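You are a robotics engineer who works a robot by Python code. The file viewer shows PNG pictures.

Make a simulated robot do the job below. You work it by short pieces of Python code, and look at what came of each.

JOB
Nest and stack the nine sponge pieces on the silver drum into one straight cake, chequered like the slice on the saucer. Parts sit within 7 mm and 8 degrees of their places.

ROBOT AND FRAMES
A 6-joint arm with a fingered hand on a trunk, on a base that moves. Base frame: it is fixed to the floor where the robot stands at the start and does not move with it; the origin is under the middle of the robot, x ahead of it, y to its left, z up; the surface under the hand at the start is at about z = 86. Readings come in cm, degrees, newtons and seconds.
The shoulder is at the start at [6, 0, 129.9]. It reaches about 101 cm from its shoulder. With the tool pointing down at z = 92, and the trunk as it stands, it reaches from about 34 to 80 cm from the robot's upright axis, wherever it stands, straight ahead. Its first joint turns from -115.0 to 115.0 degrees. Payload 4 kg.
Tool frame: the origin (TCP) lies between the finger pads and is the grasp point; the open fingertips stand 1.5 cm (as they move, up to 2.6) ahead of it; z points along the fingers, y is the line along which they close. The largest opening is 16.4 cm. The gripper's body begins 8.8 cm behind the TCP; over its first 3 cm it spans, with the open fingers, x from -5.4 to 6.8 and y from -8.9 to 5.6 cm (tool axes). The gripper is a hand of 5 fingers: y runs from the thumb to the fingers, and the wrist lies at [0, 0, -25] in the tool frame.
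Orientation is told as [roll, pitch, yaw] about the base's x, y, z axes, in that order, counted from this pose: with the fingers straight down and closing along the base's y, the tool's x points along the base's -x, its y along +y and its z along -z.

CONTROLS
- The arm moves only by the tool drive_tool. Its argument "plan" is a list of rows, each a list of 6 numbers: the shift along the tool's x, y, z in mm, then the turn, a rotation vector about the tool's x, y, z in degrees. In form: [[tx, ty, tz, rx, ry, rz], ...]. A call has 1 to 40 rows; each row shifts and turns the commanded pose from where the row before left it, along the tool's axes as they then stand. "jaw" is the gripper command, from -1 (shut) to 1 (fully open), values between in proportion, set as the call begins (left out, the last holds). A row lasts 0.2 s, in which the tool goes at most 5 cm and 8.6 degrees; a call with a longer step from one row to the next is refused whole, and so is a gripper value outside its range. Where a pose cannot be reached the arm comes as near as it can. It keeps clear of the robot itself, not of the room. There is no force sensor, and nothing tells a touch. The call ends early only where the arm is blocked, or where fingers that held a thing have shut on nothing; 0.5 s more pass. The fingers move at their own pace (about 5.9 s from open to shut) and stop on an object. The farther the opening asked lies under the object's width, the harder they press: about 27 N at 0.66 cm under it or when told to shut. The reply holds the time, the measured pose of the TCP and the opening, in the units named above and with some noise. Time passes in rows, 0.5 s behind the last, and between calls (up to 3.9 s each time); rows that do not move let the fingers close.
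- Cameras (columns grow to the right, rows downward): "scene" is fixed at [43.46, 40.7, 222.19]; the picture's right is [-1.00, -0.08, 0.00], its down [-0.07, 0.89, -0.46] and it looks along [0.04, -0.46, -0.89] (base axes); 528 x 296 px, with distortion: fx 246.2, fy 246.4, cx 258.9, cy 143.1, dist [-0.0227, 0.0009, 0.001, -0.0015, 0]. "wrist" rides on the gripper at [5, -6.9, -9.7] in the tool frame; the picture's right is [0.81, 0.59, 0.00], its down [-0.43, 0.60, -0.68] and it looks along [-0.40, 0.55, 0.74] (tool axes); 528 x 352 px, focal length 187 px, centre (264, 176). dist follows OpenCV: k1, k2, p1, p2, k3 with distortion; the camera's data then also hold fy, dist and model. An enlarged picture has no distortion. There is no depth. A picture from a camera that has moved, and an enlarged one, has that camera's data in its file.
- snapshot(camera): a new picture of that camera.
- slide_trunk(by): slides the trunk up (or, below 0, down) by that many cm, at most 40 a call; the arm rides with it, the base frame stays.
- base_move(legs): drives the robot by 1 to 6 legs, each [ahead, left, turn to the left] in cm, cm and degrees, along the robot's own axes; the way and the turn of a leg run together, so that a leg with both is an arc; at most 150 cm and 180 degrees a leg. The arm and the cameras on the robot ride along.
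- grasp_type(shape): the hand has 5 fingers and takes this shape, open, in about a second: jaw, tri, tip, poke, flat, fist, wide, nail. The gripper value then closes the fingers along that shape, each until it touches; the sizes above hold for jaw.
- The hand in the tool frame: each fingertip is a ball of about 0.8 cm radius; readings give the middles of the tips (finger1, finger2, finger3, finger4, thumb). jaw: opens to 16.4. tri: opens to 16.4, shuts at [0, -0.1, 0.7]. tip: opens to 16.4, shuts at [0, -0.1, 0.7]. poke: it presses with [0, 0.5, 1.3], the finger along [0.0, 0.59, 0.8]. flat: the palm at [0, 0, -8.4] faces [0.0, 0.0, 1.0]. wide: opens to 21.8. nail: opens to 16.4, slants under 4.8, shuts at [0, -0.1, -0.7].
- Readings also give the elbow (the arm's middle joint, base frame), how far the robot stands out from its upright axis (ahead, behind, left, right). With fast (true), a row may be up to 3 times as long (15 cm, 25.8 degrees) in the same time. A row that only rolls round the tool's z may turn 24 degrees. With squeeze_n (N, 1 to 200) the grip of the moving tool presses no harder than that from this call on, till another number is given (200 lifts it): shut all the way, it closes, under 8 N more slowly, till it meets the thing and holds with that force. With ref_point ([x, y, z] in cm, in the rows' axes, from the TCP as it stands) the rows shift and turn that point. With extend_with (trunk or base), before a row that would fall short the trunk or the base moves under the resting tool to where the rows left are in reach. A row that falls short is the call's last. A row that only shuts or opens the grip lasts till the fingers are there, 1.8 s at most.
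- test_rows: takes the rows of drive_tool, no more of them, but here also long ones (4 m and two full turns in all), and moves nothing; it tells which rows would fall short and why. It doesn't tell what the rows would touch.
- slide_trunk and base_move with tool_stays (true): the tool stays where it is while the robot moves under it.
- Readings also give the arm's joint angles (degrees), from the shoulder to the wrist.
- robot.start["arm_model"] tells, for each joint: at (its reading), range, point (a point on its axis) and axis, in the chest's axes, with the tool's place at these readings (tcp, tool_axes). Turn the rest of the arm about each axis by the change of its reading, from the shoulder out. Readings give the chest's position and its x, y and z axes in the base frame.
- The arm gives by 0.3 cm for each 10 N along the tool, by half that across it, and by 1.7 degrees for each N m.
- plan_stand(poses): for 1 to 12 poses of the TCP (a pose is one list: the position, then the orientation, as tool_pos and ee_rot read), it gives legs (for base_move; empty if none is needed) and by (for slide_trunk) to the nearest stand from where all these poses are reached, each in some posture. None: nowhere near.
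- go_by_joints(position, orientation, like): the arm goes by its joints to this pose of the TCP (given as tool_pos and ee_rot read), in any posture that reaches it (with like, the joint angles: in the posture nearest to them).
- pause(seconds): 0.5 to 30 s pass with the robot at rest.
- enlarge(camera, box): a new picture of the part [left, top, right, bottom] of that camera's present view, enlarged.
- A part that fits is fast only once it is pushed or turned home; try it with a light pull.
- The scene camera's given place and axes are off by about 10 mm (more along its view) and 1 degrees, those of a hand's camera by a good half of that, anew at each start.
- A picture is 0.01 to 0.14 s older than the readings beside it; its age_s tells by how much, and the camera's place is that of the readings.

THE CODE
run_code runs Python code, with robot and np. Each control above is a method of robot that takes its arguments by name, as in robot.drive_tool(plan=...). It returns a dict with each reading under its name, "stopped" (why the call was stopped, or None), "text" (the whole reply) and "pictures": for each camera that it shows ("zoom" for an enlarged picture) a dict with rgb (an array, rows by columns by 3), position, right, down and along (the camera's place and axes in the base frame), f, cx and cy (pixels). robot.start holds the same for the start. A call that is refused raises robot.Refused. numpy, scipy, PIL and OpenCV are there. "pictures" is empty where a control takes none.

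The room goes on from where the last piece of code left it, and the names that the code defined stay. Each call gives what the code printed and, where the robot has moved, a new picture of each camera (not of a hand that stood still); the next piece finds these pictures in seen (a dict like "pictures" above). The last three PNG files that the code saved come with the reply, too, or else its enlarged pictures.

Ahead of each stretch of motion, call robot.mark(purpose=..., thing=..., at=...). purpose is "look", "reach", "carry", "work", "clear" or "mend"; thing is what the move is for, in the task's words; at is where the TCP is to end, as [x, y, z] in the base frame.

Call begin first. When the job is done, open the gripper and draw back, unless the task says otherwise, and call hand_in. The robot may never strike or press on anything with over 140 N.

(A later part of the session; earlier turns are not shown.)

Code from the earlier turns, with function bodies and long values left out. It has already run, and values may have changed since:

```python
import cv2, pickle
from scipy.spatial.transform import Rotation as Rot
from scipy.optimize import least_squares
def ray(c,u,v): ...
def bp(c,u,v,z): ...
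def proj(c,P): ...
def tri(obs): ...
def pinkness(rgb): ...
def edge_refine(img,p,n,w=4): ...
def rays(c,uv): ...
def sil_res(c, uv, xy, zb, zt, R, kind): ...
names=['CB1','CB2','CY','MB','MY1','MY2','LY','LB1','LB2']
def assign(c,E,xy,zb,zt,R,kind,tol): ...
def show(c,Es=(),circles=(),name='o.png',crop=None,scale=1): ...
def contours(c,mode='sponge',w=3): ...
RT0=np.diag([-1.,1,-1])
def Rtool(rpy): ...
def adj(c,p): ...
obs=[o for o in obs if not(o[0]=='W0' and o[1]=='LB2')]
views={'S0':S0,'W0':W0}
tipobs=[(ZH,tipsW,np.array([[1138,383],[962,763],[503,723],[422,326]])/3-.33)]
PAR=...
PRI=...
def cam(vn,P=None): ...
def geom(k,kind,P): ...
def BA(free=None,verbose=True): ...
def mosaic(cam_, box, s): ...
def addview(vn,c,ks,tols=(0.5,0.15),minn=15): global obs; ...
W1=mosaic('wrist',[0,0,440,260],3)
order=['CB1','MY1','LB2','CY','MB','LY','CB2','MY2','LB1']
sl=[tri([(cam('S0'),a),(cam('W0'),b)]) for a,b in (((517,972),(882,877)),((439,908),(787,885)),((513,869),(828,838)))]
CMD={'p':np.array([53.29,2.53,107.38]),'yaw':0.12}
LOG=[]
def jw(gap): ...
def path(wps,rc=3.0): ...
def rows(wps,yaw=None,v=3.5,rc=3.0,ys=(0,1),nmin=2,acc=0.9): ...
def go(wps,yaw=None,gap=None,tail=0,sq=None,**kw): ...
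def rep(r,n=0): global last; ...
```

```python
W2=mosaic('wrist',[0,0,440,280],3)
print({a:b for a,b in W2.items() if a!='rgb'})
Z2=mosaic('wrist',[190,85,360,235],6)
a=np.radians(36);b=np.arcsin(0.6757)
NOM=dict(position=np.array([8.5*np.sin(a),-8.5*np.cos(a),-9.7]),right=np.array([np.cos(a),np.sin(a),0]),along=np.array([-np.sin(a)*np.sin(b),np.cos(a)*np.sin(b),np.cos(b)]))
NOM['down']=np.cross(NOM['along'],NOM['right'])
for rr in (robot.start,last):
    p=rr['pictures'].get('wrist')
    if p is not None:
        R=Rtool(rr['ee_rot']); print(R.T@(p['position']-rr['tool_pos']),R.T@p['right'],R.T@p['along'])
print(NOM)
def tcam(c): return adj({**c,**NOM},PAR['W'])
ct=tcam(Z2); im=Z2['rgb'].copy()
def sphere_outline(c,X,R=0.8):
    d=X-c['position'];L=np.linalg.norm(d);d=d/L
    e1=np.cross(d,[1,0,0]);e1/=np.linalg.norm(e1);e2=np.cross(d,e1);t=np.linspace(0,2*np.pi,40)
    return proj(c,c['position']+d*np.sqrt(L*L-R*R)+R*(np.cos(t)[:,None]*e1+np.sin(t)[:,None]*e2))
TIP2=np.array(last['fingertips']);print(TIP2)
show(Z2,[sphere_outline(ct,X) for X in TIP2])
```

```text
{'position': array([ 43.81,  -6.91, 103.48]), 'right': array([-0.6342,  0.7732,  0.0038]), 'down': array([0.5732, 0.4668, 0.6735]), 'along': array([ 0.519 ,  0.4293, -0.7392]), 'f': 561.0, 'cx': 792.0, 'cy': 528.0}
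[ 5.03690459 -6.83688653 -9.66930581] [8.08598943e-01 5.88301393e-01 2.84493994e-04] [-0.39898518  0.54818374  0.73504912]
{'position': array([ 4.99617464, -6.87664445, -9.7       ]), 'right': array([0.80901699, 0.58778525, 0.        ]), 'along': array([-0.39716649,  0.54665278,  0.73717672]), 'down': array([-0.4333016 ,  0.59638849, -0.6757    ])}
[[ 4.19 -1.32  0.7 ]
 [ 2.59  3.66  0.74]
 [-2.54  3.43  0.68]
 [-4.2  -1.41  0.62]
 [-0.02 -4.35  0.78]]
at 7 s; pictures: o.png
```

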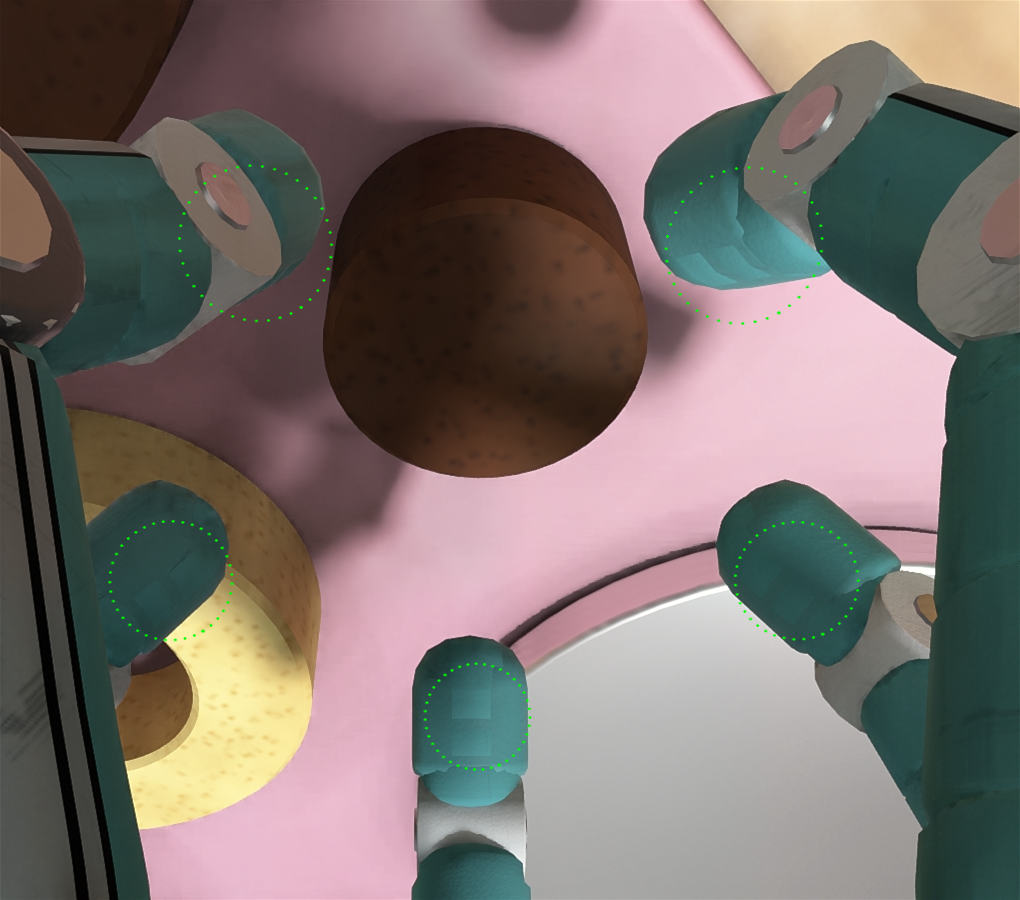

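```python
ang=np.radians([-18,54,126,198,270])
def nomtips(r,z=.7): return np.stack([r*np.cos(ang),r*np.sin(ang),z+0*ang],1)
wtip=[(Z2,(TIP2+nomtips(4.4))/2,np.array([[727,207],[781,544],[470,693],[164,544],[241,195]]),5.)]
def BA(free=None,verbose=True):
    keys=free or list(PAR)
    def unpack(x):
        P=dict(PAR);i=0
        for k in keys: n=len(PAR[k]);P[k]=x[i:i+n];i+=n
        return P
    oo=[(vn,k,kind,E[::max(1,len(E)//30)]) for vn,k,kind,E in obs]
    def one(o,P,c):
        vn,k,kind,E=o
        e=sil_res(c,E,*geom(k,kind,P),kind)[0]/0.8
        return np.sign(e)*np.sqrt(2*(np.sqrt(1+e*e)-1))*np.sqrt(8/max(len(E),20))
    def rest(P):
        r=[]
        for c,X,uv in tipobs: r.append(((proj(adj(c,P['S']),X)-uv)/2.).ravel())
        for c,X,uv,sg in wtip: r.append(((proj(adj({**c,**NOM},P['W']),X)-uv)/sg).ravel())
        for k,(m,s) in PRI.items(): r.append((P[k]-m)/s)
        return np.concatenate(r)
    def res(x):
        P=unpack(x);cs={v:cam(v,P) for v in set(o[0] for o in oo)}
        return np.concatenate([one(o,P,cs[o[0]]) for o in oo]+[rest(P)])
    off=np.r_[0,np.cumsum([len(o[3]) for o in oo])]
    def jac(x):
        r0=res(x);J=np.zeros((len(r0),len(x)));i=0;P0=unpack(x);cs0={v:cam(v,P0) for v in set(o[0] for o in oo)}
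        for k in keys:
            dep=[j for j,o in enumerate(oo) if k in('zm','H','CH',o[0][0],'n_'+o[0],o[1],'R'+o[1][0]) or (k=='drum' and '@' in o[1])]
            for _ in range(len(PAR[k])):
                x2=x.copy();x2[i]+=1e-4;P=unpack(x2)
                cs={v:cam(v,P) for v in set(oo[j][0] for j in dep)} if (k in 'SW' or k[:2]=='n_') else cs0
                for j in dep: J[off[j]:off[j+1],i]=(one(oo[j],P,cs[oo[j][0]])-r0[off[j]:off[j+1]])/1e-4
                J[off[-1]:,i]=(rest(P)-r0[off[-1]:])/1e-4; i+=1
        return J
    s=least_squares(res,np.concatenate([PAR[k] for k in keys]).astype(float),jac=jac,method='lm',max_nfev=25,ftol=1e-5)
    sd=unpack(np.sqrt(np.diag(np.linalg.pinv(s.jac.T@s.jac))))
    PAR.update(unpack(s.x))
    if verbose:
        for k in keys: print(k,PAR[k].round(2),sd[k].round(2) if k[:2]!='n_' else '')
    print('cost',s.cost)
BA(verbose=False)
addview('W2',W2,['CB1','MB','MY1','MY2','CY','LY','drum'])
BA()
show(W2,[o[3] for o in obs if o[0]=='W2'])
print(proj(tcam(Z2),wtip[0][1])-wtip[0][2])
```

```text
cost 52.67210581336846
W2 [-0.09  0.15 -0.1   0.05  0.02  0.12] [('CB1', 'o', 163), ('MB', 'o', 205), ('MB', 'i', 164), ('MY1', 'o', 95), ('MY2', 'o', 176), ('MY2', 'i', 39), ('CY', 'o', 41), ('LY', 'o', 40), ('drum', 't', 98)]
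S [ 0.44 -0.02  0.23 -0.88  0.06 -0.4 ] [0.35 0.3  0.42 0.14 0.17 0.2 ]
W [-0.47  0.36 -0.97  0.32  0.24 -0.02] [0.04 0.03 0.08 0.07 0.16 0.17]
zm [87.13] [0.13]
H [2.54] [0.02]
RC [2.47] [0.01]
RM [4.95 2.59] [0.02 0.01]
RL [7.47 5.08] [0.03 0.02]
drum [56.91 14.42 88.27  8.85] [0.1  0.11 0.13 0.03]
saucer [56.4  34.   87.79  6.15] [0.16 0.17 0.14 0.03]
CB1 [50.52 -1.11] [0.06 0.07]
CB2 [67.6  30.14] [0.16 0.16]
CY [ 76.95 -15.81] [0.13 0.12]
MB [ 50.71 -11.97] [0.07 0.06]
MY1 [61.68 -2.57] [0.08 0.07]
MY2 [ 66.01 -14.03] [0.1  0.08]
LY [76.73 -2.11] [0.12 0.12]
LB1 [78.46 14.21] [0.15 0.14]
LB2 [80.3  30.58] [0.19 0.19]
n_W0 [-0.01 -0.05 -0.03  0.   -0.02 -0.01] 
n_W1 [ 0.01 -0.02 -0.01 -0.01  0.04 -0.03] 
n_W2 [-0.04  0.04 -0.03  0.02 -0.01  0.05] 
cost 69.56342518593348
[[-0.85254301 -3.11947511]
 [ 0.64987675  0.98638522]
 [-1.45563455 -5.59577036]
 [ 0.38062812  0.70338759]
 [ 1.78730836  7.45234148]]
at 7 s; pictures: o.png
```

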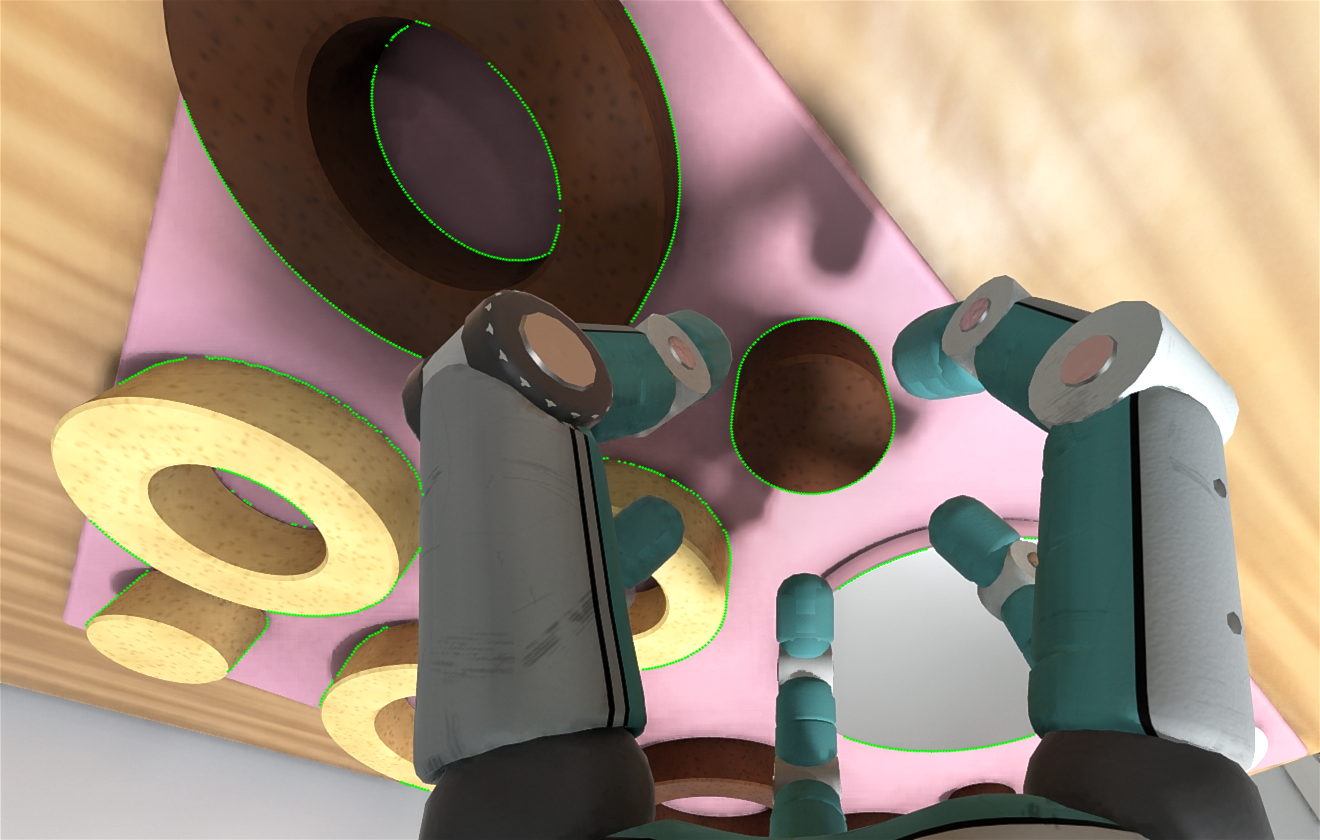

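```python
def onplane(c,u,v,a,offs):
    e=np.array([np.cos(a),np.sin(a),0]);n=np.array([-np.sin(a),np.cos(a),0])
    d=ray(c,u,v);t=(offs-c['position']@n)/(d@n);X=c['position']+t*d
    return round(X@e,2),round(X[2],2)
for o in (-.7,-.9):
    print('f1 gap7', onplane(tcam(Z2),810,118,ang[0],o),onplane(tcam(W2),1088,358,ang[0],o),'tip',onplane(tcam(Z2),727,207,ang[0],0))
    print('f1 open', onplane(tcam(W1),1131,171,ang[0],o),onplane(tcam(W1),1164,328,ang[0],o))
    print('f2 gap7', onplane(tcam(Z2),928,610,ang[1],o))
```

```text
f1 gap7 (np.float64(5.73), np.float64(-0.78)) (np.float64(6.58), np.float64(-3.97)) tip (np.float64(4.4), np.float64(0.59))
f1 open (np.float64(8.51), np.float64(-1.25)) (np.float64(7.32), np.float64(-4.48))
f2 gap7 (np.float64(5.7), np.float64(-0.83))
f1 gap7 (np.float64(5.78), np.float64(-1.19)) (np.float64(6.59), np.float64(-4.24)) tip (np.float64(4.4), np.float64(0.59))
f1 open (np.float64(8.44), np.float64(-1.63)) (np.float64(7.31), np.float64(-4.74))
f2 gap7 (np.float64(5.46), np.float64(-1.08))
at 7 s; pictures: none, as the robot has not moved
```

```python
HT=2.8
def fingerpts(gap):
    r=gap/2+.8
    dj=np.array([np.interp(r,[3.3,4.4,6.7,9],[1.65,1.35,.55,-.5]),np.interp(r,[3.3,4.4,6.7,9],[-1.45,-1.7,-2.1,-2.15])])
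    mj=np.array([np.interp(r,[3.3,4.4,9],[6.3,6.6,7.3]),np.interp(r,[3.3,4.4,9],[-4,-4.1,-4.6])])
    t=np.array([r,.7]);j=t+dj
    return np.array([t+(j-t)*u for u in np.linspace(0,1,6)]+[j+(mj-j)*u for u in np.linspace(.2,1,5)])
def hand(p,yaw,gap):
    F=fingerpts(gap)
    X=np.concatenate([np.stack([F[:,0]*np.cos(a),F[:,0]*np.sin(a),F[:,1]],1) for a in ang])
    return np.array(p)+X@Rtool([0,0,yaw]).T
def clear(p,yaw,gap,rest):
    X=hand(p,yaw,gap);m=99
    for j in rest:
        if j in('drum','saucer'): R=PAR[j][3];zt=PAR[j][2]
        else: R=PAR['R'+j[0]][0];zt=PAR['zm'][0]+HT
        dr=np.linalg.norm(X[:,:2]-PAR[j][:2],axis=1)-R;dz=X[:,2]-zt
        m=min(m,(np.hypot(dr.clip(0),dz.clip(0))+np.minimum(np.maximum(dr,dz),0)).min()-.88)
    return m
for i,k in enumerate(order):
    for g in {'C':(7.2,6.2),'M':(11.3,),'L':(16.4,)}[k[0]]:
        print(k,g,' '.join(f"{y}:{clear([*PAR[k],89.5],y,g,order[i+1:]+['drum','saucer']):.1f}" for y in range(-45,27,6)))
```

```text
CB1 7.2 -45:0.3 -39:0.6 -33:1.0 -27:0.7 -21:0.2 -15:-0.0 -9:-0.2 -3:-0.4 3:-0.4 9:-0.3 15:-0.1 21:0.0
CB1 6.2 -45:0.5 -39:0.8 -33:1.2 -27:0.8 -21:0.4 -15:0.1 -9:-0.1 -3:-0.2 3:-0.2 9:-0.1 15:0.1 21:0.3
MY1 11.3 -45:-0.3 -39:-0.1 -33:0.3 -27:0.8 -21:1.4 -15:1.6 -9:1.3 -3:0.8 3:0.3 9:-0.1 15:-0.3 21:-0.4
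LB2 16.4 -45:1.9 -39:1.8 -33:1.0 -27:0.3 -21:-0.3 -15:-0.7 -9:-0.9 -3:-0.8 3:-0.6 9:-0.2 15:0.4 21:1.1
CY 7.2 -45:-0.0 -39:-0.1 -33:-0.2 -27:-0.2 -21:-0.2 -15:-0.0 -9:0.2 -3:0.6 3:1.0 9:0.8 15:0.4 21:0.1
CY 6.2 -45:0.2 -39:0.1 -33:0.0 -27:-0.0 -21:0.0 -15:0.2 -9:0.4 -3:0.8 3:1.2 9:1.0 15:0.6 21:0.4
MB 11.3 -45:3.2 -39:3.6 -33:4.1 -27:4.7 -21:4.3 -15:3.8 -9:3.3 -3:3.0 3:2.7 9:2.6 15:2.7 21:2.9
LY 16.4 -45:-0.9 -39:-0.9 -33:-0.7 -27:-0.3 -21:0.3 -15:1.0 -9:1.8 -3:1.8 3:1.0 9:0.3 15:-0.3 21:-0.7
CB2 7.2 -45:0.8 -39:0.8 -33:0.8 -27:0.8 -21:1.0 -15:1.2 -9:1.4 -3:1.7 3:1.6 9:1.3 15:1.1 21:0.9
CB2 6.2 -45:1.2 -39:1.1 -33:1.1 -27:1.2 -21:1.3 -15:1.5 -9:1.7 -3:2.0 3:1.9 9:1.6 15:1.4 21:1.3
MY2 11.3 -45:14.3 -39:13.9 -33:13.6 -27:13.4 -21:13.3 -15:13.3 -9:13.4 -3:13.6 3:13.9 9:14.3 15:14.7 21:14.7
LB1 16.4 -45:4.4 -39:3.8 -33:3.3 -27:3.0 -21:2.9 -15:2.9 -9:3.1 -3:3.4 3:3.9 9:4.5 15:5.2 21:5.1
at 7 s; pictures: none, as the robot has not moved
```

```python
CMD['p']=CMD['p']+[-.03,-.02,.06]; CMD['yaw']+=.1
r=go([[*PAR['CB1'],91.5],[*PAR['CB1'],89.4]],yaw=-30,gap=6.6,v=1.2,rc=1.5,ys=(0,.7))
def grip(gap=0,sq=8,n=1):
    a={} if sq is None else {'squeeze_n':sq}
    return rep(robot.drive_tool(plan=[[0]*6]*n,jaw=jw(gap),**a),n)
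r=grip(0,8)
```

```text
t 8.5 rows 6 stopped None pos [50.4, -1.09, 89.43] err [-0.12  0.02  0.03] rot [0.0, 0.2, -30.4] gap 6.51
  tips r [4.11 4.06 4.04 4.1  4.1 ] z [0.66 0.64 0.67 0.68 0.64] q [17.7, 28.9, 0.0, 119.7, -0.1, 31.6, -77.2] chest [1.65, 12.4, 117.86]
t 10.1 rows 1 stopped None pos [50.41, -1.09, 89.46] err [-0.11  0.02  0.06] rot [0.0, 0.2, -30.3] gap 4.41
  tips r [2.95 3.05 3.09 3.08 2.9 ] z [0.62 0.6  0.68 0.64 0.68] q [17.7, 28.9, 0.0, 119.7, -0.1, 31.5, -77.2] chest [1.65, 12.4, 117.86]
at 10 s; pictures: scene, wrist
```

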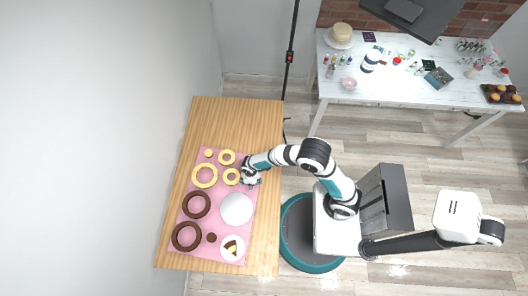

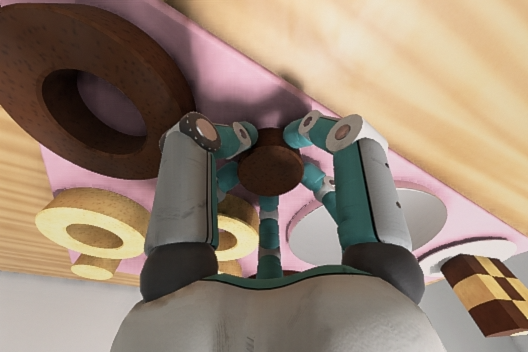

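```python
W3=mosaic('wrist',[0,0,528,352],3)
addview('W3',W3,['MB','MY1','MY2','CY','drum','saucer'])
Z3=mosaic('wrist',[190,85,360,235],6)
BA(verbose=False)
for k in ('W','zm','H','drum','CB1','n_W3'): print(k,PAR[k].round(2))
c=adj(adj(Z3,PAR['n_W3']),PAR['W'])
show(c,circles=[(PAR['CB1'],PAR['zm'][0]+.1,2.47),(PAR['CB1'],PAR['zm'][0]+.1+PAR['H'][0],2.47)],name='z.png')
show(W3,[o[3] for o in obs if o[0]=='W3'])
```

```text
W3 [-0.01  0.09 -0.06  0.12  0.08  0.12] [('MB', 'o', 344), ('MB', 'i', 151), ('MY1', 'o', 36), ('MY2', 'o', 47), ('CY', 'o', 19), ('drum', 't', 164), ('saucer', 't', 102)]
cost 91.30027666426193
W [-0.48  0.37 -0.98  0.34  0.29  0.02]
zm [87.08]
H [2.55]
drum [56.91 14.46 88.23  8.88]
CB1 [50.52 -1.1 ]
n_W3 [-0.    0.04 -0.03  0.05  0.08  0.03]
at 10 s; pictures: z.png, o.png
```

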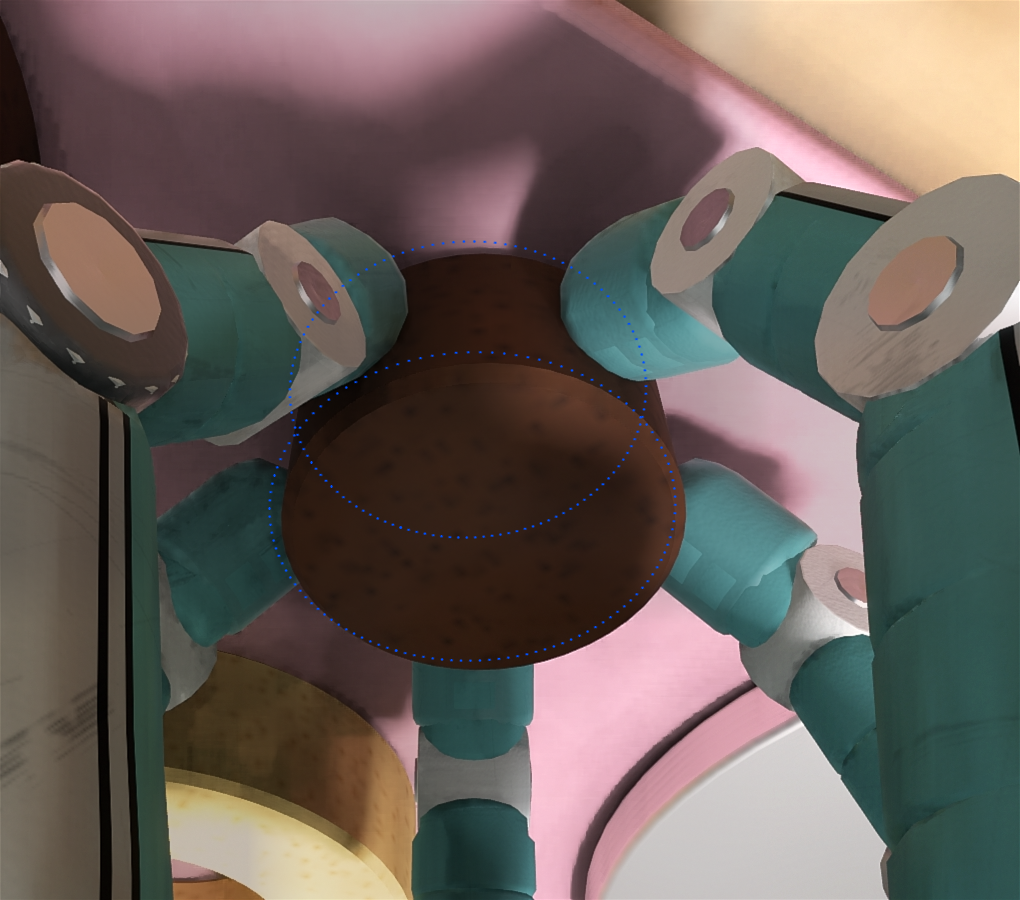

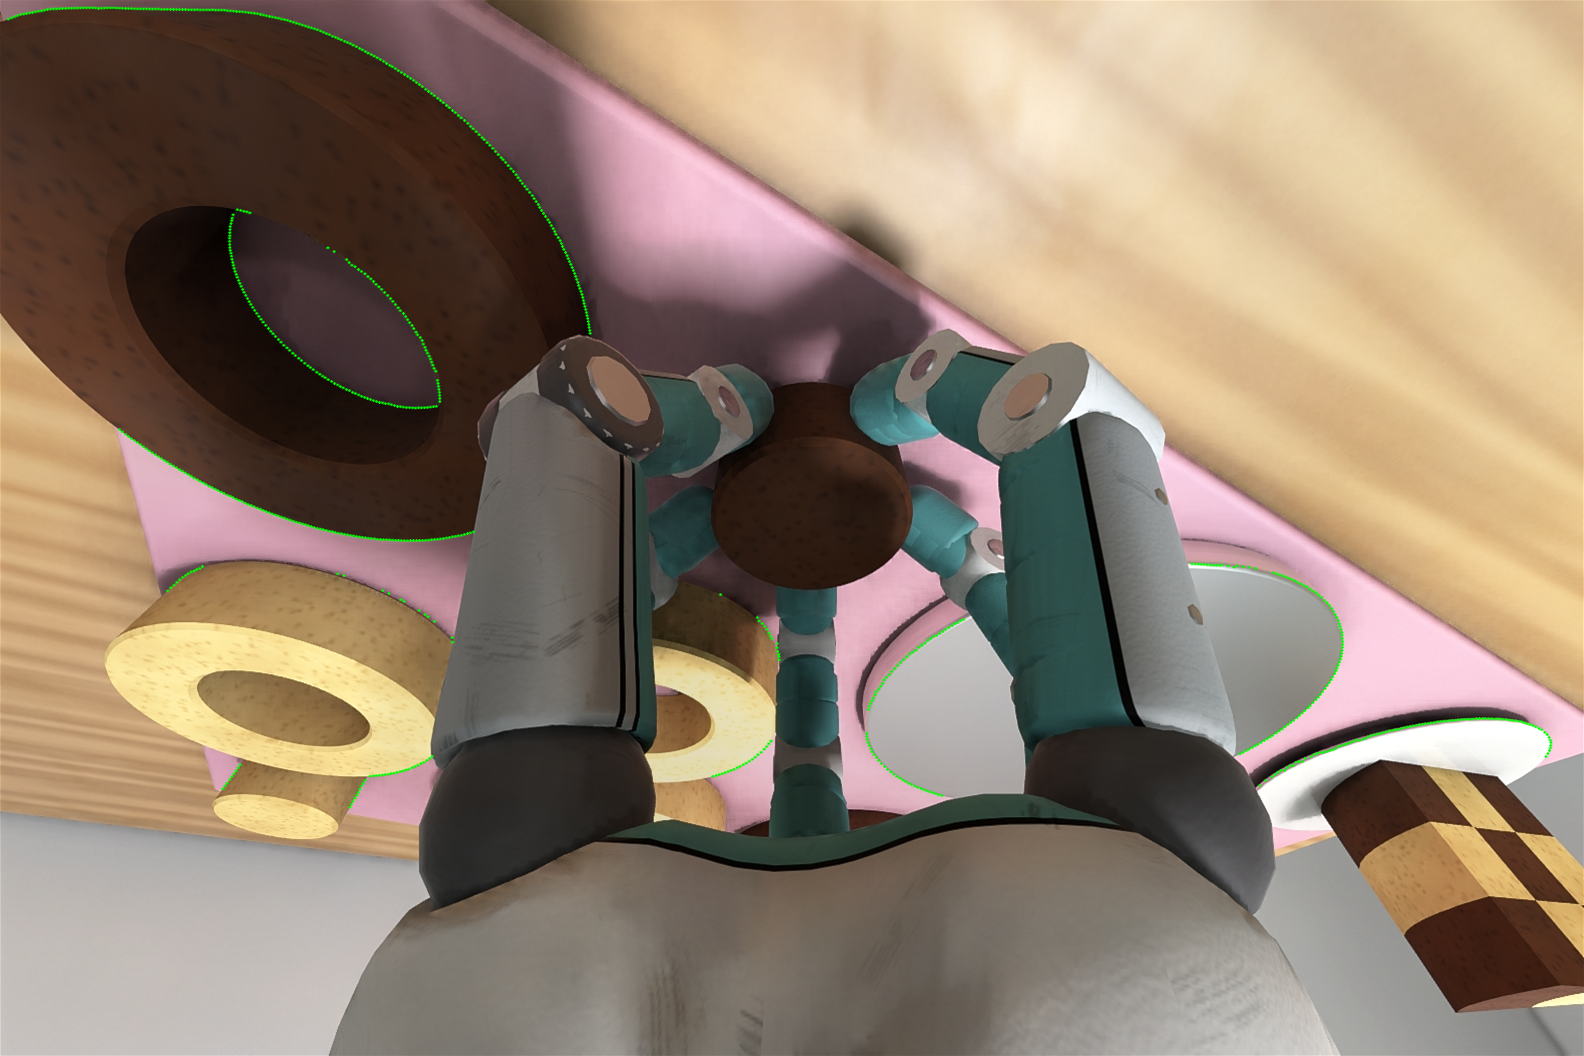

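```python
D=PAR['drum'][:2].copy()
robot.mark(purpose='carry',thing='brown sponge core to the middle of the silver drum',at=[*D.round(1).tolist(),90.6])
p=CMD['p']
r=go([[p[0],p[1],93.5],[D[0],D[1]-.1,93.5],[D[0],D[1]-.1,91.4]],yaw=-20,v=2.5,rc=[2.5,2.0])
W4=mosaic('wrist',[0,0,528,300],3)
addview('W4',W4,['MY1','LB1','LB2','CB2','LY','drum','saucer'])
Z4=mosaic('wrist',[190,85,360,235],6)
BA(verbose=False)
for k in ('W','zm','H','drum','n_W4'): print(k,PAR[k].round(2))
show(W4,[o[3] for o in obs if o[0]=='W4'])
```

```text
t 12.9 rows 12 stopped None pos [56.95, 14.17, 91.23] err [ 0.04 -0.19 -0.17] rot [-0.1, 0.0, -20.2] gap 4.38
  tips r [2.95 3.05 3.09 3.08 2.9 ] z [0.62 0.6  0.68 0.64 0.68] q [-1.9, 31.1, 0.0, 111.5, -0.1, 37.4, -67.7] chest [1.67, 12.47, 117.86]
W4 [-0.04  0.05 -0.03  0.09 -0.11 -0.05] [('MY1', 'o', 177), ('MY1', 'i', 93), ('LB1', 'o', 86), ('LB2', 'o', 45), ('CB2', 'o', 93), ('LY', 'o', 107), ('LY', 'i', 64), ('drum', 't', 402), ('saucer', 't', 92)]
cost 124.42159861936258
W [-0.48  0.37 -0.97  0.36  0.27 -0.05]
zm [87.03]
H [2.59]
drum [56.9  14.47 88.21  8.89]
n_W4 [-0.03  0.03 -0.02  0.05 -0.07 -0.03]
at 13 s; pictures: scene, wrist, o.png
```

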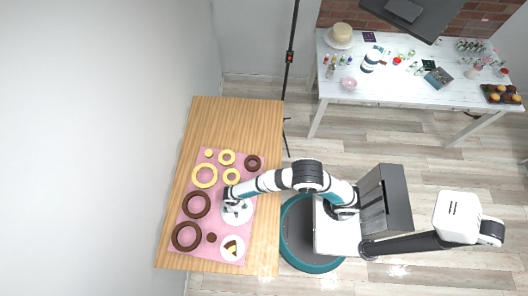

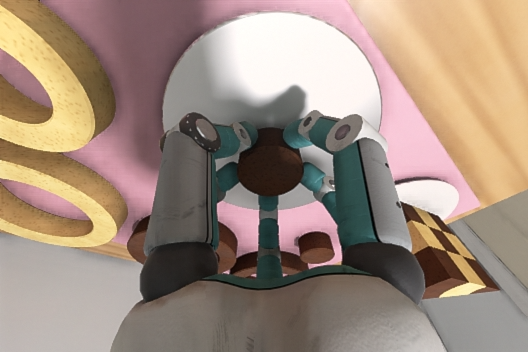

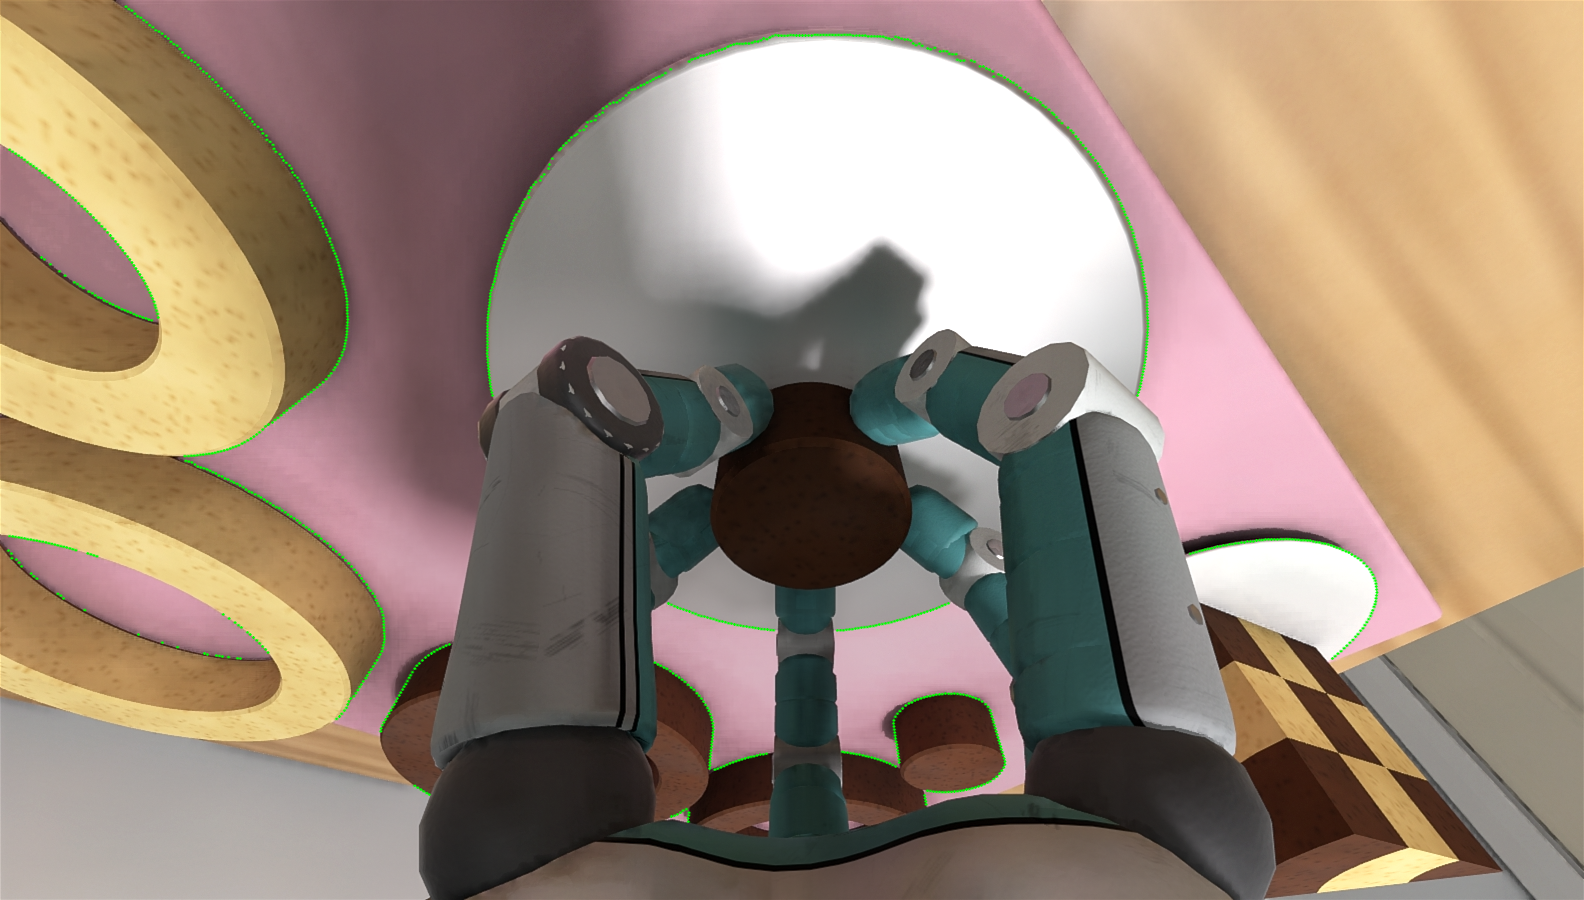

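```python
def incam(c,pose):
    # camera in the frame of a piece with pose (x,y,z of bottom middle, tilt a,b deg), z up
    R=Rot.from_rotvec(np.radians([pose[3],pose[4],0])).as_matrix()
    d=dict(c);d['position']=R.T@(c['position']-pose[:3])
    for k in('right','down','along'): d[k]=R.T@c[k]
    return d
def fitpiece(c,typ,pose,E=None,tols=(.5,.25,.1,.06),sig=(1,1,.5,3,3),kinds=None,draw=None):
    E=contours(c) if E is None else E
    pose0=np.array(pose,float);pose=pose0.copy();H=PAR['H'][0]
    kinds=kinds or (['o'] if typ=='C' else ['o','i'])
    for tol in tols:
        cc=incam(c,pose)
        A=[(kd,PAR['R'+typ][int(kd=='i')]) for kd in kinds]
        A=[(kd,R,assign(cc,E,np.zeros(2),0,H,R,kd,tol)) for kd,R in A]
        A=[a for a in A if len(a[2])]
        s=least_squares(lambda p:np.concatenate([sil_res(incam(c,p),e,np.zeros(2),0,H,R,kd)[0]*.5 for kd,R,e in A]+[(p-pose0)/np.array(sig)]),pose,loss='soft_l1',f_scale=.7)
        pose=s.x
    print('fit',typ,pose.round(2),'sd',np.sqrt(np.diag(np.linalg.pinv(s.jac.T@s.jac))).round(2),[len(a[2]) for a in A],'rms',(2*s.fun[:-5].std()).round(2))
    if draw: show(incam(c,pose),[a[2] for a in A],circles=[((0,0),z,R) for z in(0,H) for R in PAR['R'+typ]],name=draw)
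    return pose
def wc(c,vn): return adj(adj(c,PAR['n_'+vn]),PAR['W'])
q=fitpiece(wc(Z4,'W4'),'C',[56.95,14.3,88.9,0,0],draw='z.png')
q3=fitpiece(wc(Z3,'W3'),'C',[50.5,-1,87.13,0,0])
print(PAR['drum'],PAR['RC'],PAR['RM'],PAR['RL'])
```

```text
fit C [57.12 14.41 88.98 -0.2   0.55] sd [0.01 0.01 0.01 0.31 0.34] [298] rms 0.92
fit C [ 5.060e+01 -8.900e-01  8.715e+01 -6.000e-02  4.700e-01] sd [0.01 0.01 0.01 0.27 0.36] [291] rms 0.9
[56.89951779 14.4691335  88.21411147  8.88799524] [2.46752002] [4.95634468 2.60676644] [7.48224279 5.0856489 ]
at 13 s; pictures: z.png
```

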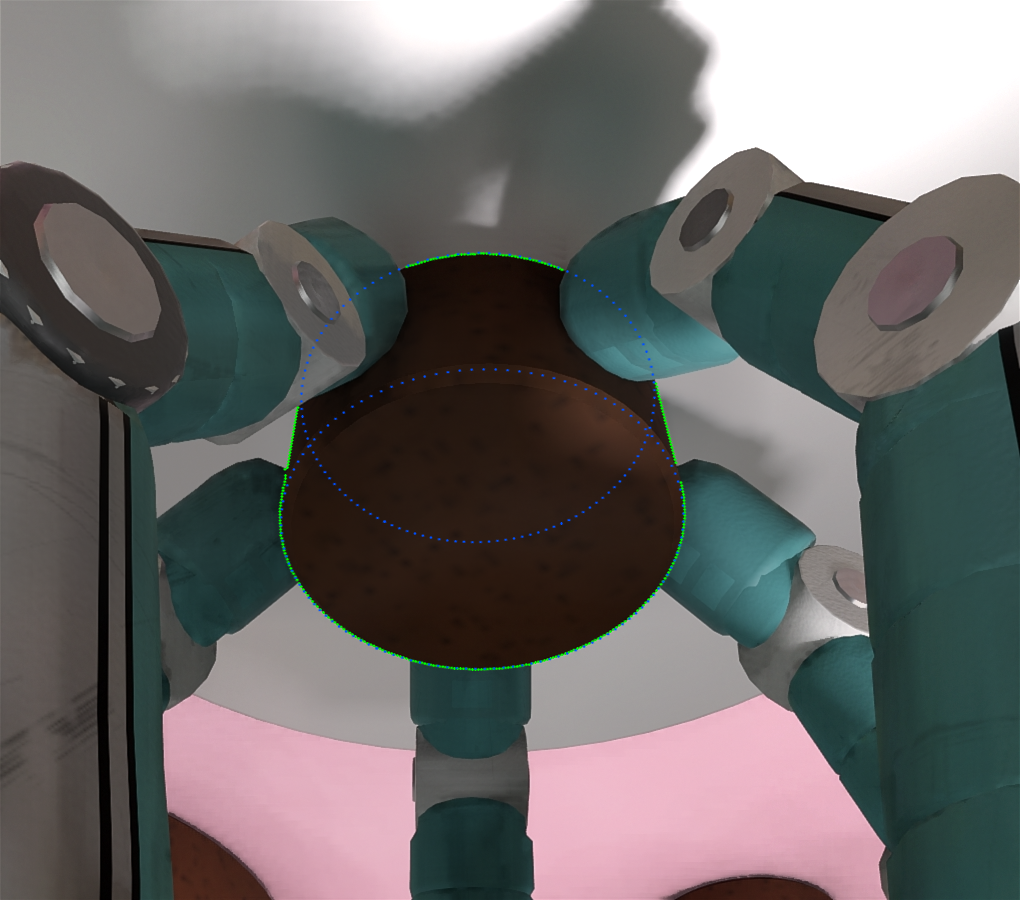

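```python
r=go([CMD['p']+[-.17,.09,-.7]],v=.4,acc=.5)
def release_and_go(k,yaw,gap,zup,thing,zend=89.4,prev='',via=None,wait=2):
    p=CMD['p'].copy()
    robot.mark(purpose='clear',thing=prev,at=[round(p[0],1),round(p[1],1),round(p[2],1)])
    grip(rel_gap,None)
    robot.mark(purpose='reach',thing=thing,at=[*PAR[k].round(1).tolist(),89.4])
    return go([[p[0],p[1],zup]]+(via or [])+[[*PAR[k],zup],[*PAR[k],zend]],yaw=yaw,gap=gap,v=3.0,rc=2.0,ys=(.1,.8))
rel_gap=6.6
r=release_and_go('MY1',-15,11.5,95,'yellow middle ring for the bottom layer',prev='brown sponge core')
```

```text
t 14.0 rows 3 stopped None pos [56.41, 14.32, 90.77] err [-0.33 -0.13  0.07] rot [0.0, 0.0, -20.2] gap 4.38
  tips r [2.95 3.05 3.09 3.08 2.9 ] z [0.62 0.6  0.68 0.64 0.68] q [-2.0, 31.5, 0.0, 112.2, -0.1, 36.3, -67.6] chest [1.67, 12.47, 117.86]
t 15.3 rows 1 stopped None pos [56.45, 14.33, 90.79] err [-0.29 -0.12  0.09] rot [0.0, 0.0, -20.2] gap 6.35
  tips r [4.   4.05 4.09 4.07 4.09] z [0.71 0.71 0.68 0.7  0.69] q [-2.0, 31.5, 0.0, 112.1, -0.1, 36.4, -67.6] chest [1.67, 12.47, 117.86]
t 18.3 rows 13 stopped None pos [61.48, -2.59, 89.19] err [-0.23 -0.05 -0.21] rot [-0.2, 0.0, -15.1] gap 11.51
  tips r [6.52 6.42 6.47 6.46 6.52] z [0.71 0.66 0.67 0.69 0.64] q [15.7, 41.1, 0.0, 97.2, -0.2, 41.6, -90.3] chest [1.62, 12.47, 118.0]
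at 18 s; pictures: scene, wrist
```

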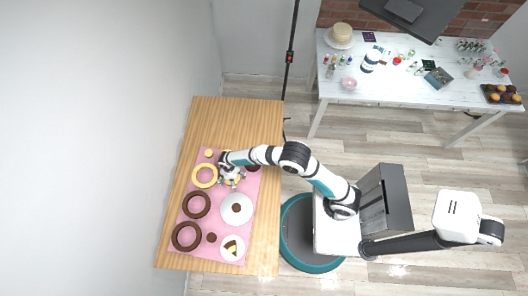

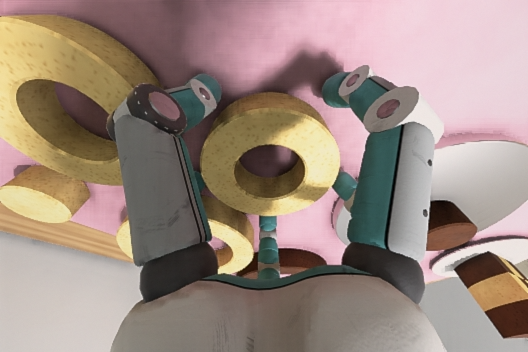

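```python
W5=mosaic('wrist',[0,0,528,300],3)
PAR['CB1@0']=np.array([56.7,14.5])
addview('W5',W5,['MY1','MY2','CY','LY','drum','saucer'])
S5=mosaic('scene',[190,180,278,232],6)
addview('S5',S5,['drum','LB1'])
BA(verbose=False)
for k in ('W','zm','H','drum','n_W5'): print(k,PAR[k].round(2))
q=fitpiece(cam('S5'),'C',[56.7,14.5,88.3,0,0],sig=(1,1,.02,.1,.1),draw='z.png')
q=fitpiece(cam('W5'),'C',[*q[:2],88.3,0,0],sig=(1,1,.1,.1,.1),draw='o.png')
def toolpos(vn):
    c=adj(views[vn],PAR['n_'+vn]);R=np.stack([c['right'],c['down'],c['along']],1)@np.stack([NOM['right'],NOM['down'],NOM['along']],1).T
    return (c['position']-R@NOM['position']).round(2),Rot.from_matrix(R@RT0).as_euler('xyz',degrees=True).round(2)
for v in views:
    if v[0]=='W': print(v,toolpos(v))
for l in LOG: print(l)
```

```text
W5 [-0.04 -0.13 -0.03  0.08  0.    0.16] [('MY1', 'o', 283), ('MY1', 'i', 83), ('MY2', 'o', 226), ('MY2', 'i', 70), ('CY', 'o', 62), ('LY', 'o', 76), ('LY', 'i', 17), ('drum', 't', 105), ('saucer', 't', 82)]
S5 [-1.13  0.09 -0.63  0.12  0.45 -0.23] [('drum', 't', 192), ('LB1', 'o', 102), ('LB1', 'i', 72)]
code16:37: RuntimeWarning: invalid value encountered in sqrt
  sd=unpack(np.sqrt(np.diag(np.linalg.pinv(s.jac.T@s.jac))))
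cost 149.0950450413716
W [-0.49  0.37 -0.98  0.37  0.32 -0.09]
zm [87.06]
H [2.59]
drum [56.89 14.49 88.23  8.89]
n_W5 [-0.02 -0.1  -0.03  0.07 -0.01  0.11]
fit C [56.76 14.44 88.3  -0.    0.  ] sd [0.03 0.03 0.02 0.1  0.1 ] [57] rms 0.14
fit C [ 5.675e+01  1.450e+01  8.841e+01  2.000e-02 -0.000e+00] sd [0.02 0.13 0.05 0.1  0.1 ] [68] rms 0.53
W0 (array([ 51.72, -10.05, 119.27]), array([ 0.04, -0.08, -0.02]))
W1 (array([ 53.27,   2.47, 107.4 ]), array([0.06, 0.02, 0.07]))
W2 (array([50.37, -1.51, 93.78]), array([ 1.000e-02,  2.600e-01, -1.468e+01]))
W3 (array([50.37, -1.06, 89.43]), array([-1.000e-02,  9.000e-02, -3.037e+01]))
W4 (array([56.88, 14.21, 91.28]), array([ 1.000e-02, -1.800e-01, -2.019e+01]))
W5 (array([61.55, -2.63, 89.25]), array([ -0.09,   0.02, -15.25]))
(array([50.52096509, -1.42134078, 93.6       ]), -15, [50.42, -1.49, 93.77], [0.0, 0.2, -14.7])
(array([50.5227659 , -1.11155783, 89.4       ]), -30, [50.4, -1.09, 89.43], [0.0, 0.2, -30.4])
(array([50.5227659 , -1.11155783, 89.4       ]), -30, [50.41, -1.09, 89.46], [0.0, 0.2, -30.3])
(array([56.90795561, 14.35666075, 91.4       ]), -20, [56.95, 14.17, 91.23], [-0.1, 0.0, -20.2])
(array([56.73795561, 14.44666075, 90.7       ]), -20, [56.41, 14.32, 90.77], [0.0, 0.0, -20.2])
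(array([56.73795561, 14.44666075, 90.7       ]), -20, [56.45, 14.33, 90.79], [0.0, 0.0, -20.2])
(array([61.70697105, -2.53971267, 89.4       ]), -15, [61.48, -2.59, 89.19], [-0.2, 0.0, -15.1])
at 18 s; pictures: z.png, o.png
```

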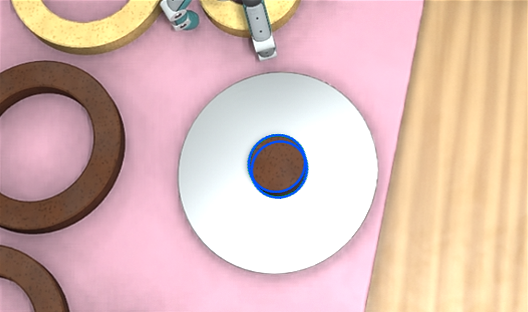

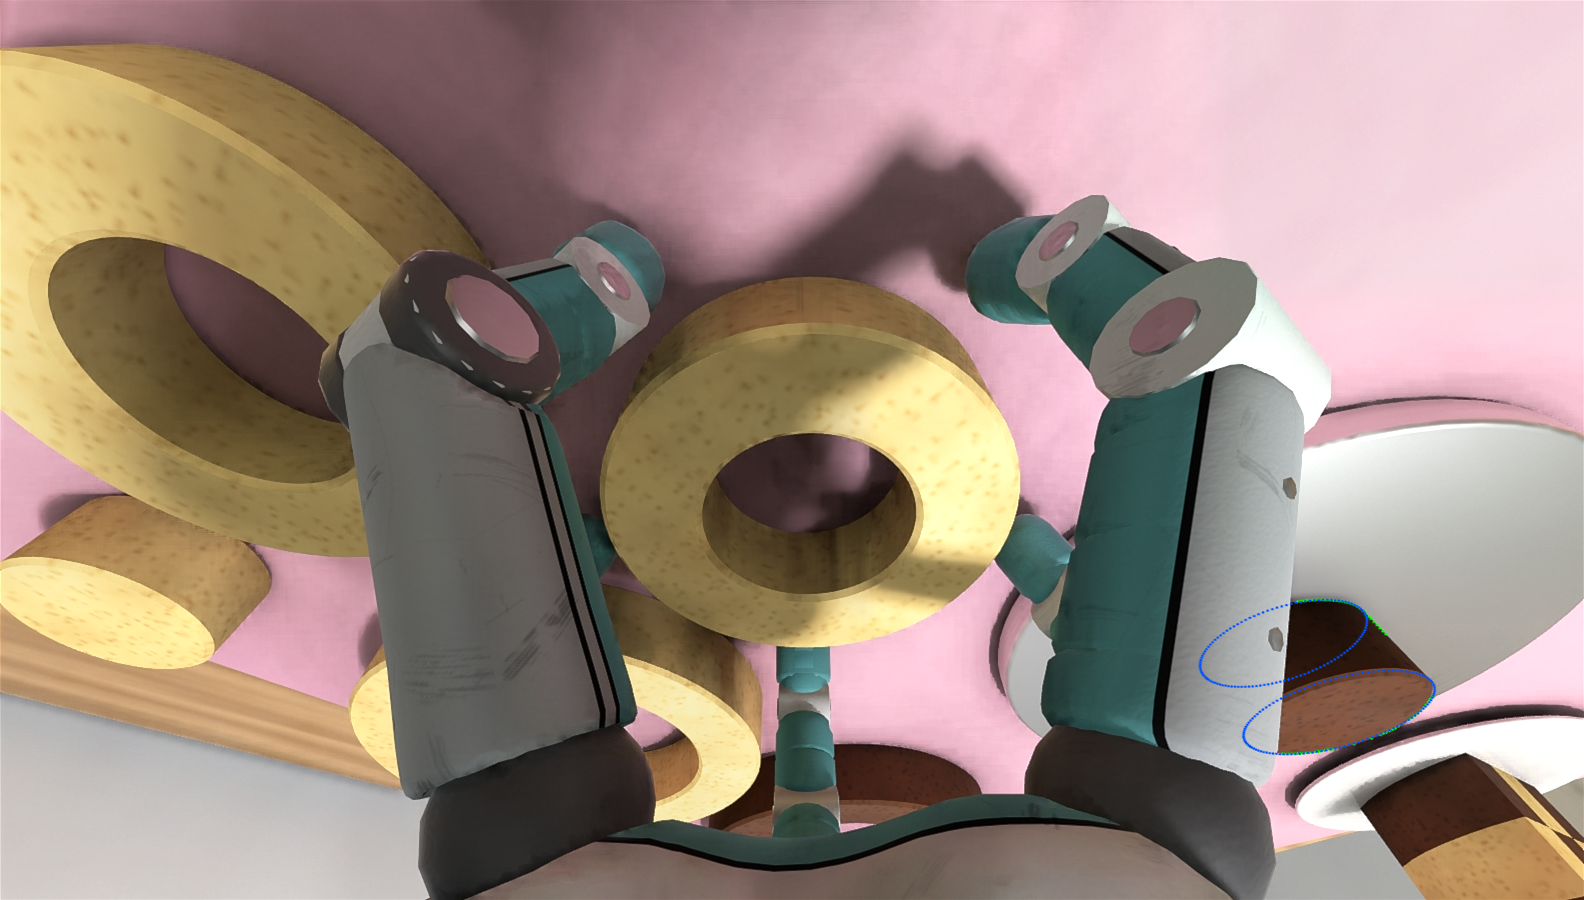

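```python
PAR.pop('CB1@0'); C0=np.array([56.76,14.45])
CMD['p']=CMD['p']+[-.13,-.08,0]
r=grip(0,8)
robot.mark(purpose='carry',thing='yellow middle ring around the brown core',at=[56.8,14.4,90.5])
p=CMD['p']; T=C0+[-.15,-.15]
r=go([[p[0],p[1],95.0],[*T,95.0],[*T,93.9]],yaw=-25,v=2.5,rc=[2.0,1.0])
W6=mosaic('wrist',[0,0,528,300],3)
addview('W6',W6,['LB1','LB2','CB2','LY','drum','saucer'])
Z6=mosaic('wrist',[180,70,360,235],6)
BA(free=['n_W6'])
tp=toolpos('W6');print(tp)
q=fitpiece(wc(Z6,'W6'),'M',[*(tp[0]+[.1,.1,-2.1]),0,0],draw='z.png')
```

```text
t 20.0 rows 1 stopped None pos [61.51, -2.58, 89.17] err [-0.07  0.04 -0.23] rot [-0.2, 0.0, -15.1] gap 9.49
  tips r [5.45 5.29 5.45 5.7  5.63] z [0.61 0.56 0.62 0.6  0.67] q [15.7, 41.1, 0.0, 97.2, -0.2, 41.6, -90.2] chest [1.64, 12.47, 118.0]
t 23.1 rows 13 stopped None pos [56.67, 14.45, 93.86] err [ 0.06  0.15 -0.04] rot [-0.1, 0.0, -25.2] gap 9.48
  tips r [5.45 5.29 5.45 5.53 5.63] z [0.61 0.56 0.62 0.55 0.67] q [-2.1, 27.8, 0.0, 112.1, 0.0, 40.0, -62.6] chest [1.71, 12.58, 117.97]
W6 [ 0.01 -0.13  0.08 -0.3  -0.05  0.04] [('LB1', 'o', 72), ('LB1', 'i', 35), ('LB2', 'o', 62), ('LB2', 'i', 39), ('CB2', 'o', 89), ('LY', 'o', 125), ('LY', 'i', 157), ('drum', 't', 262), ('saucer', 't', 60)]
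n_W6 [-0.   -0.06  0.06 -0.16 -0.03  0.04] 
cost 170.53076061592338
(array([56.61, 14.36, 93.8 ]), array([  0.03,  -0.19, -25.17]))
fit M [56.72 14.27 91.74  0.23 -0.34] sd [0.   0.   0.01 0.08 0.09] [474, 150] rms 1.0
at 23 s; pictures: scene, wrist, z.png
```

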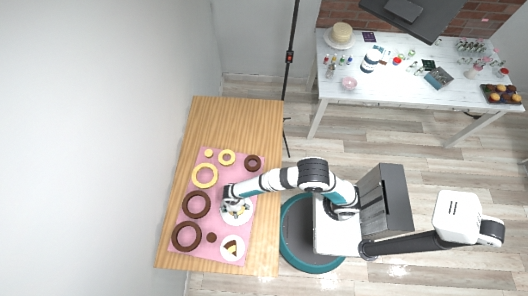

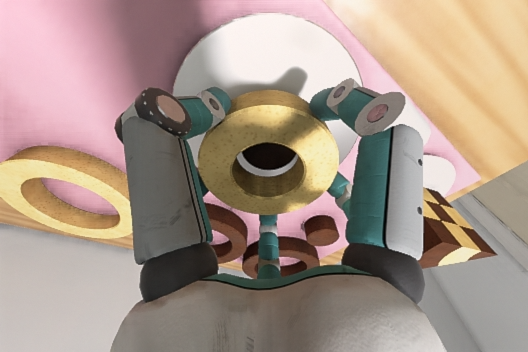

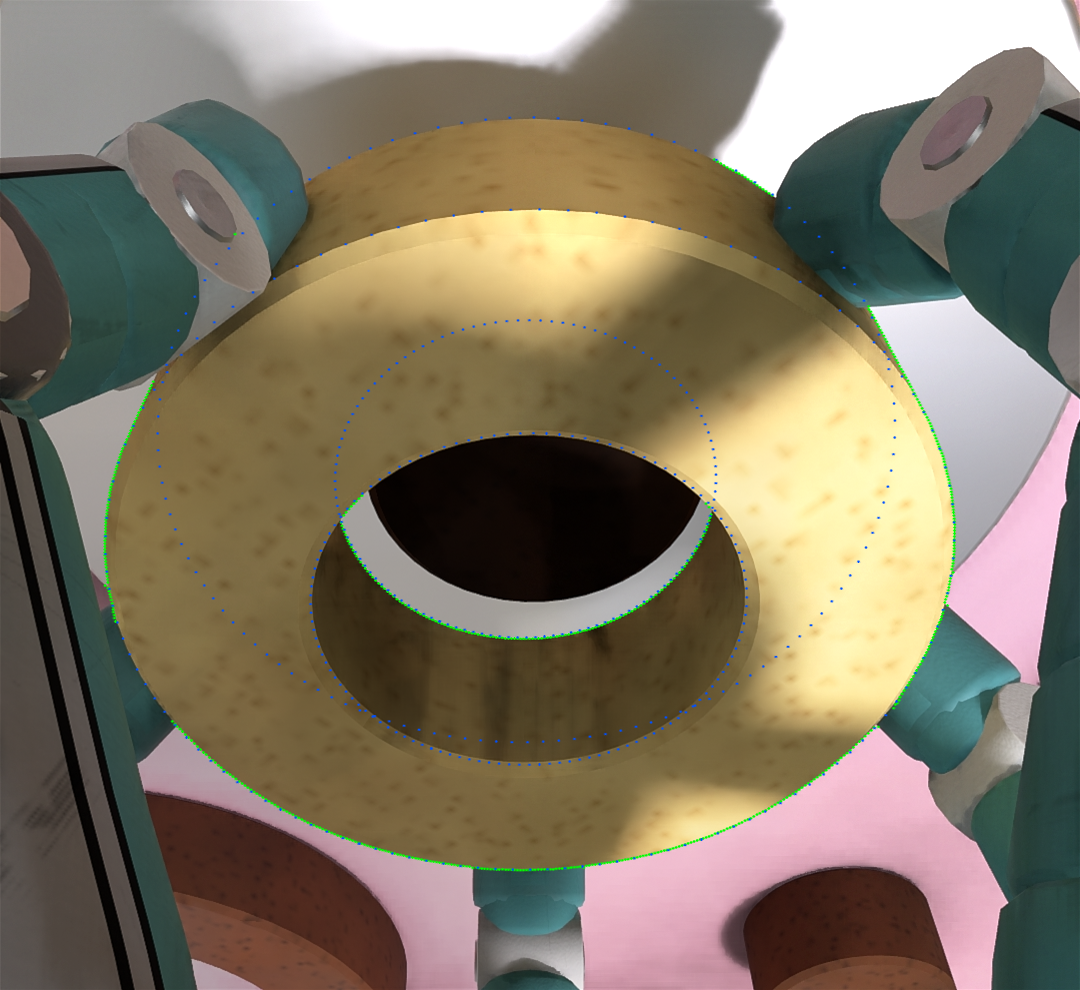

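```python
c=wc(Z6,'W6');E=contours(c)
m=(E[:,0]>372)&(E[:,0]<698)&(E[:,1]>505)&(E[:,1]<610)
for z in (88.33,88.38,88.43): qc=fitpiece(c,'C',[*C0,z,0,0],E=E[m],sig=(1,1,.001,.01,.01),draw='z.png')
qc=fitpiece(c,'C',[*C0,88.38,0,0],E=E[m],sig=(1,1,.5,.01,.01))
```

```text
fit C [56.75 14.48 88.33 -0.   -0.  ] sd [0.   0.01 0.   0.01 0.01] [119] rms 0.15
fit C [56.71 14.46 88.38  0.   -0.  ] sd [0.   0.01 0.   0.01 0.01] [119] rms 0.25
fit C [56.67 14.44 88.43  0.   -0.  ] sd [0.01 0.01 0.   0.01 0.01] [119] rms 0.39
fit C [56.76 14.49 88.31 -0.   -0.  ] sd [0.04 0.03 0.06 0.01 0.01] [119] rms 0.13
at 23 s; pictures: z.png
```

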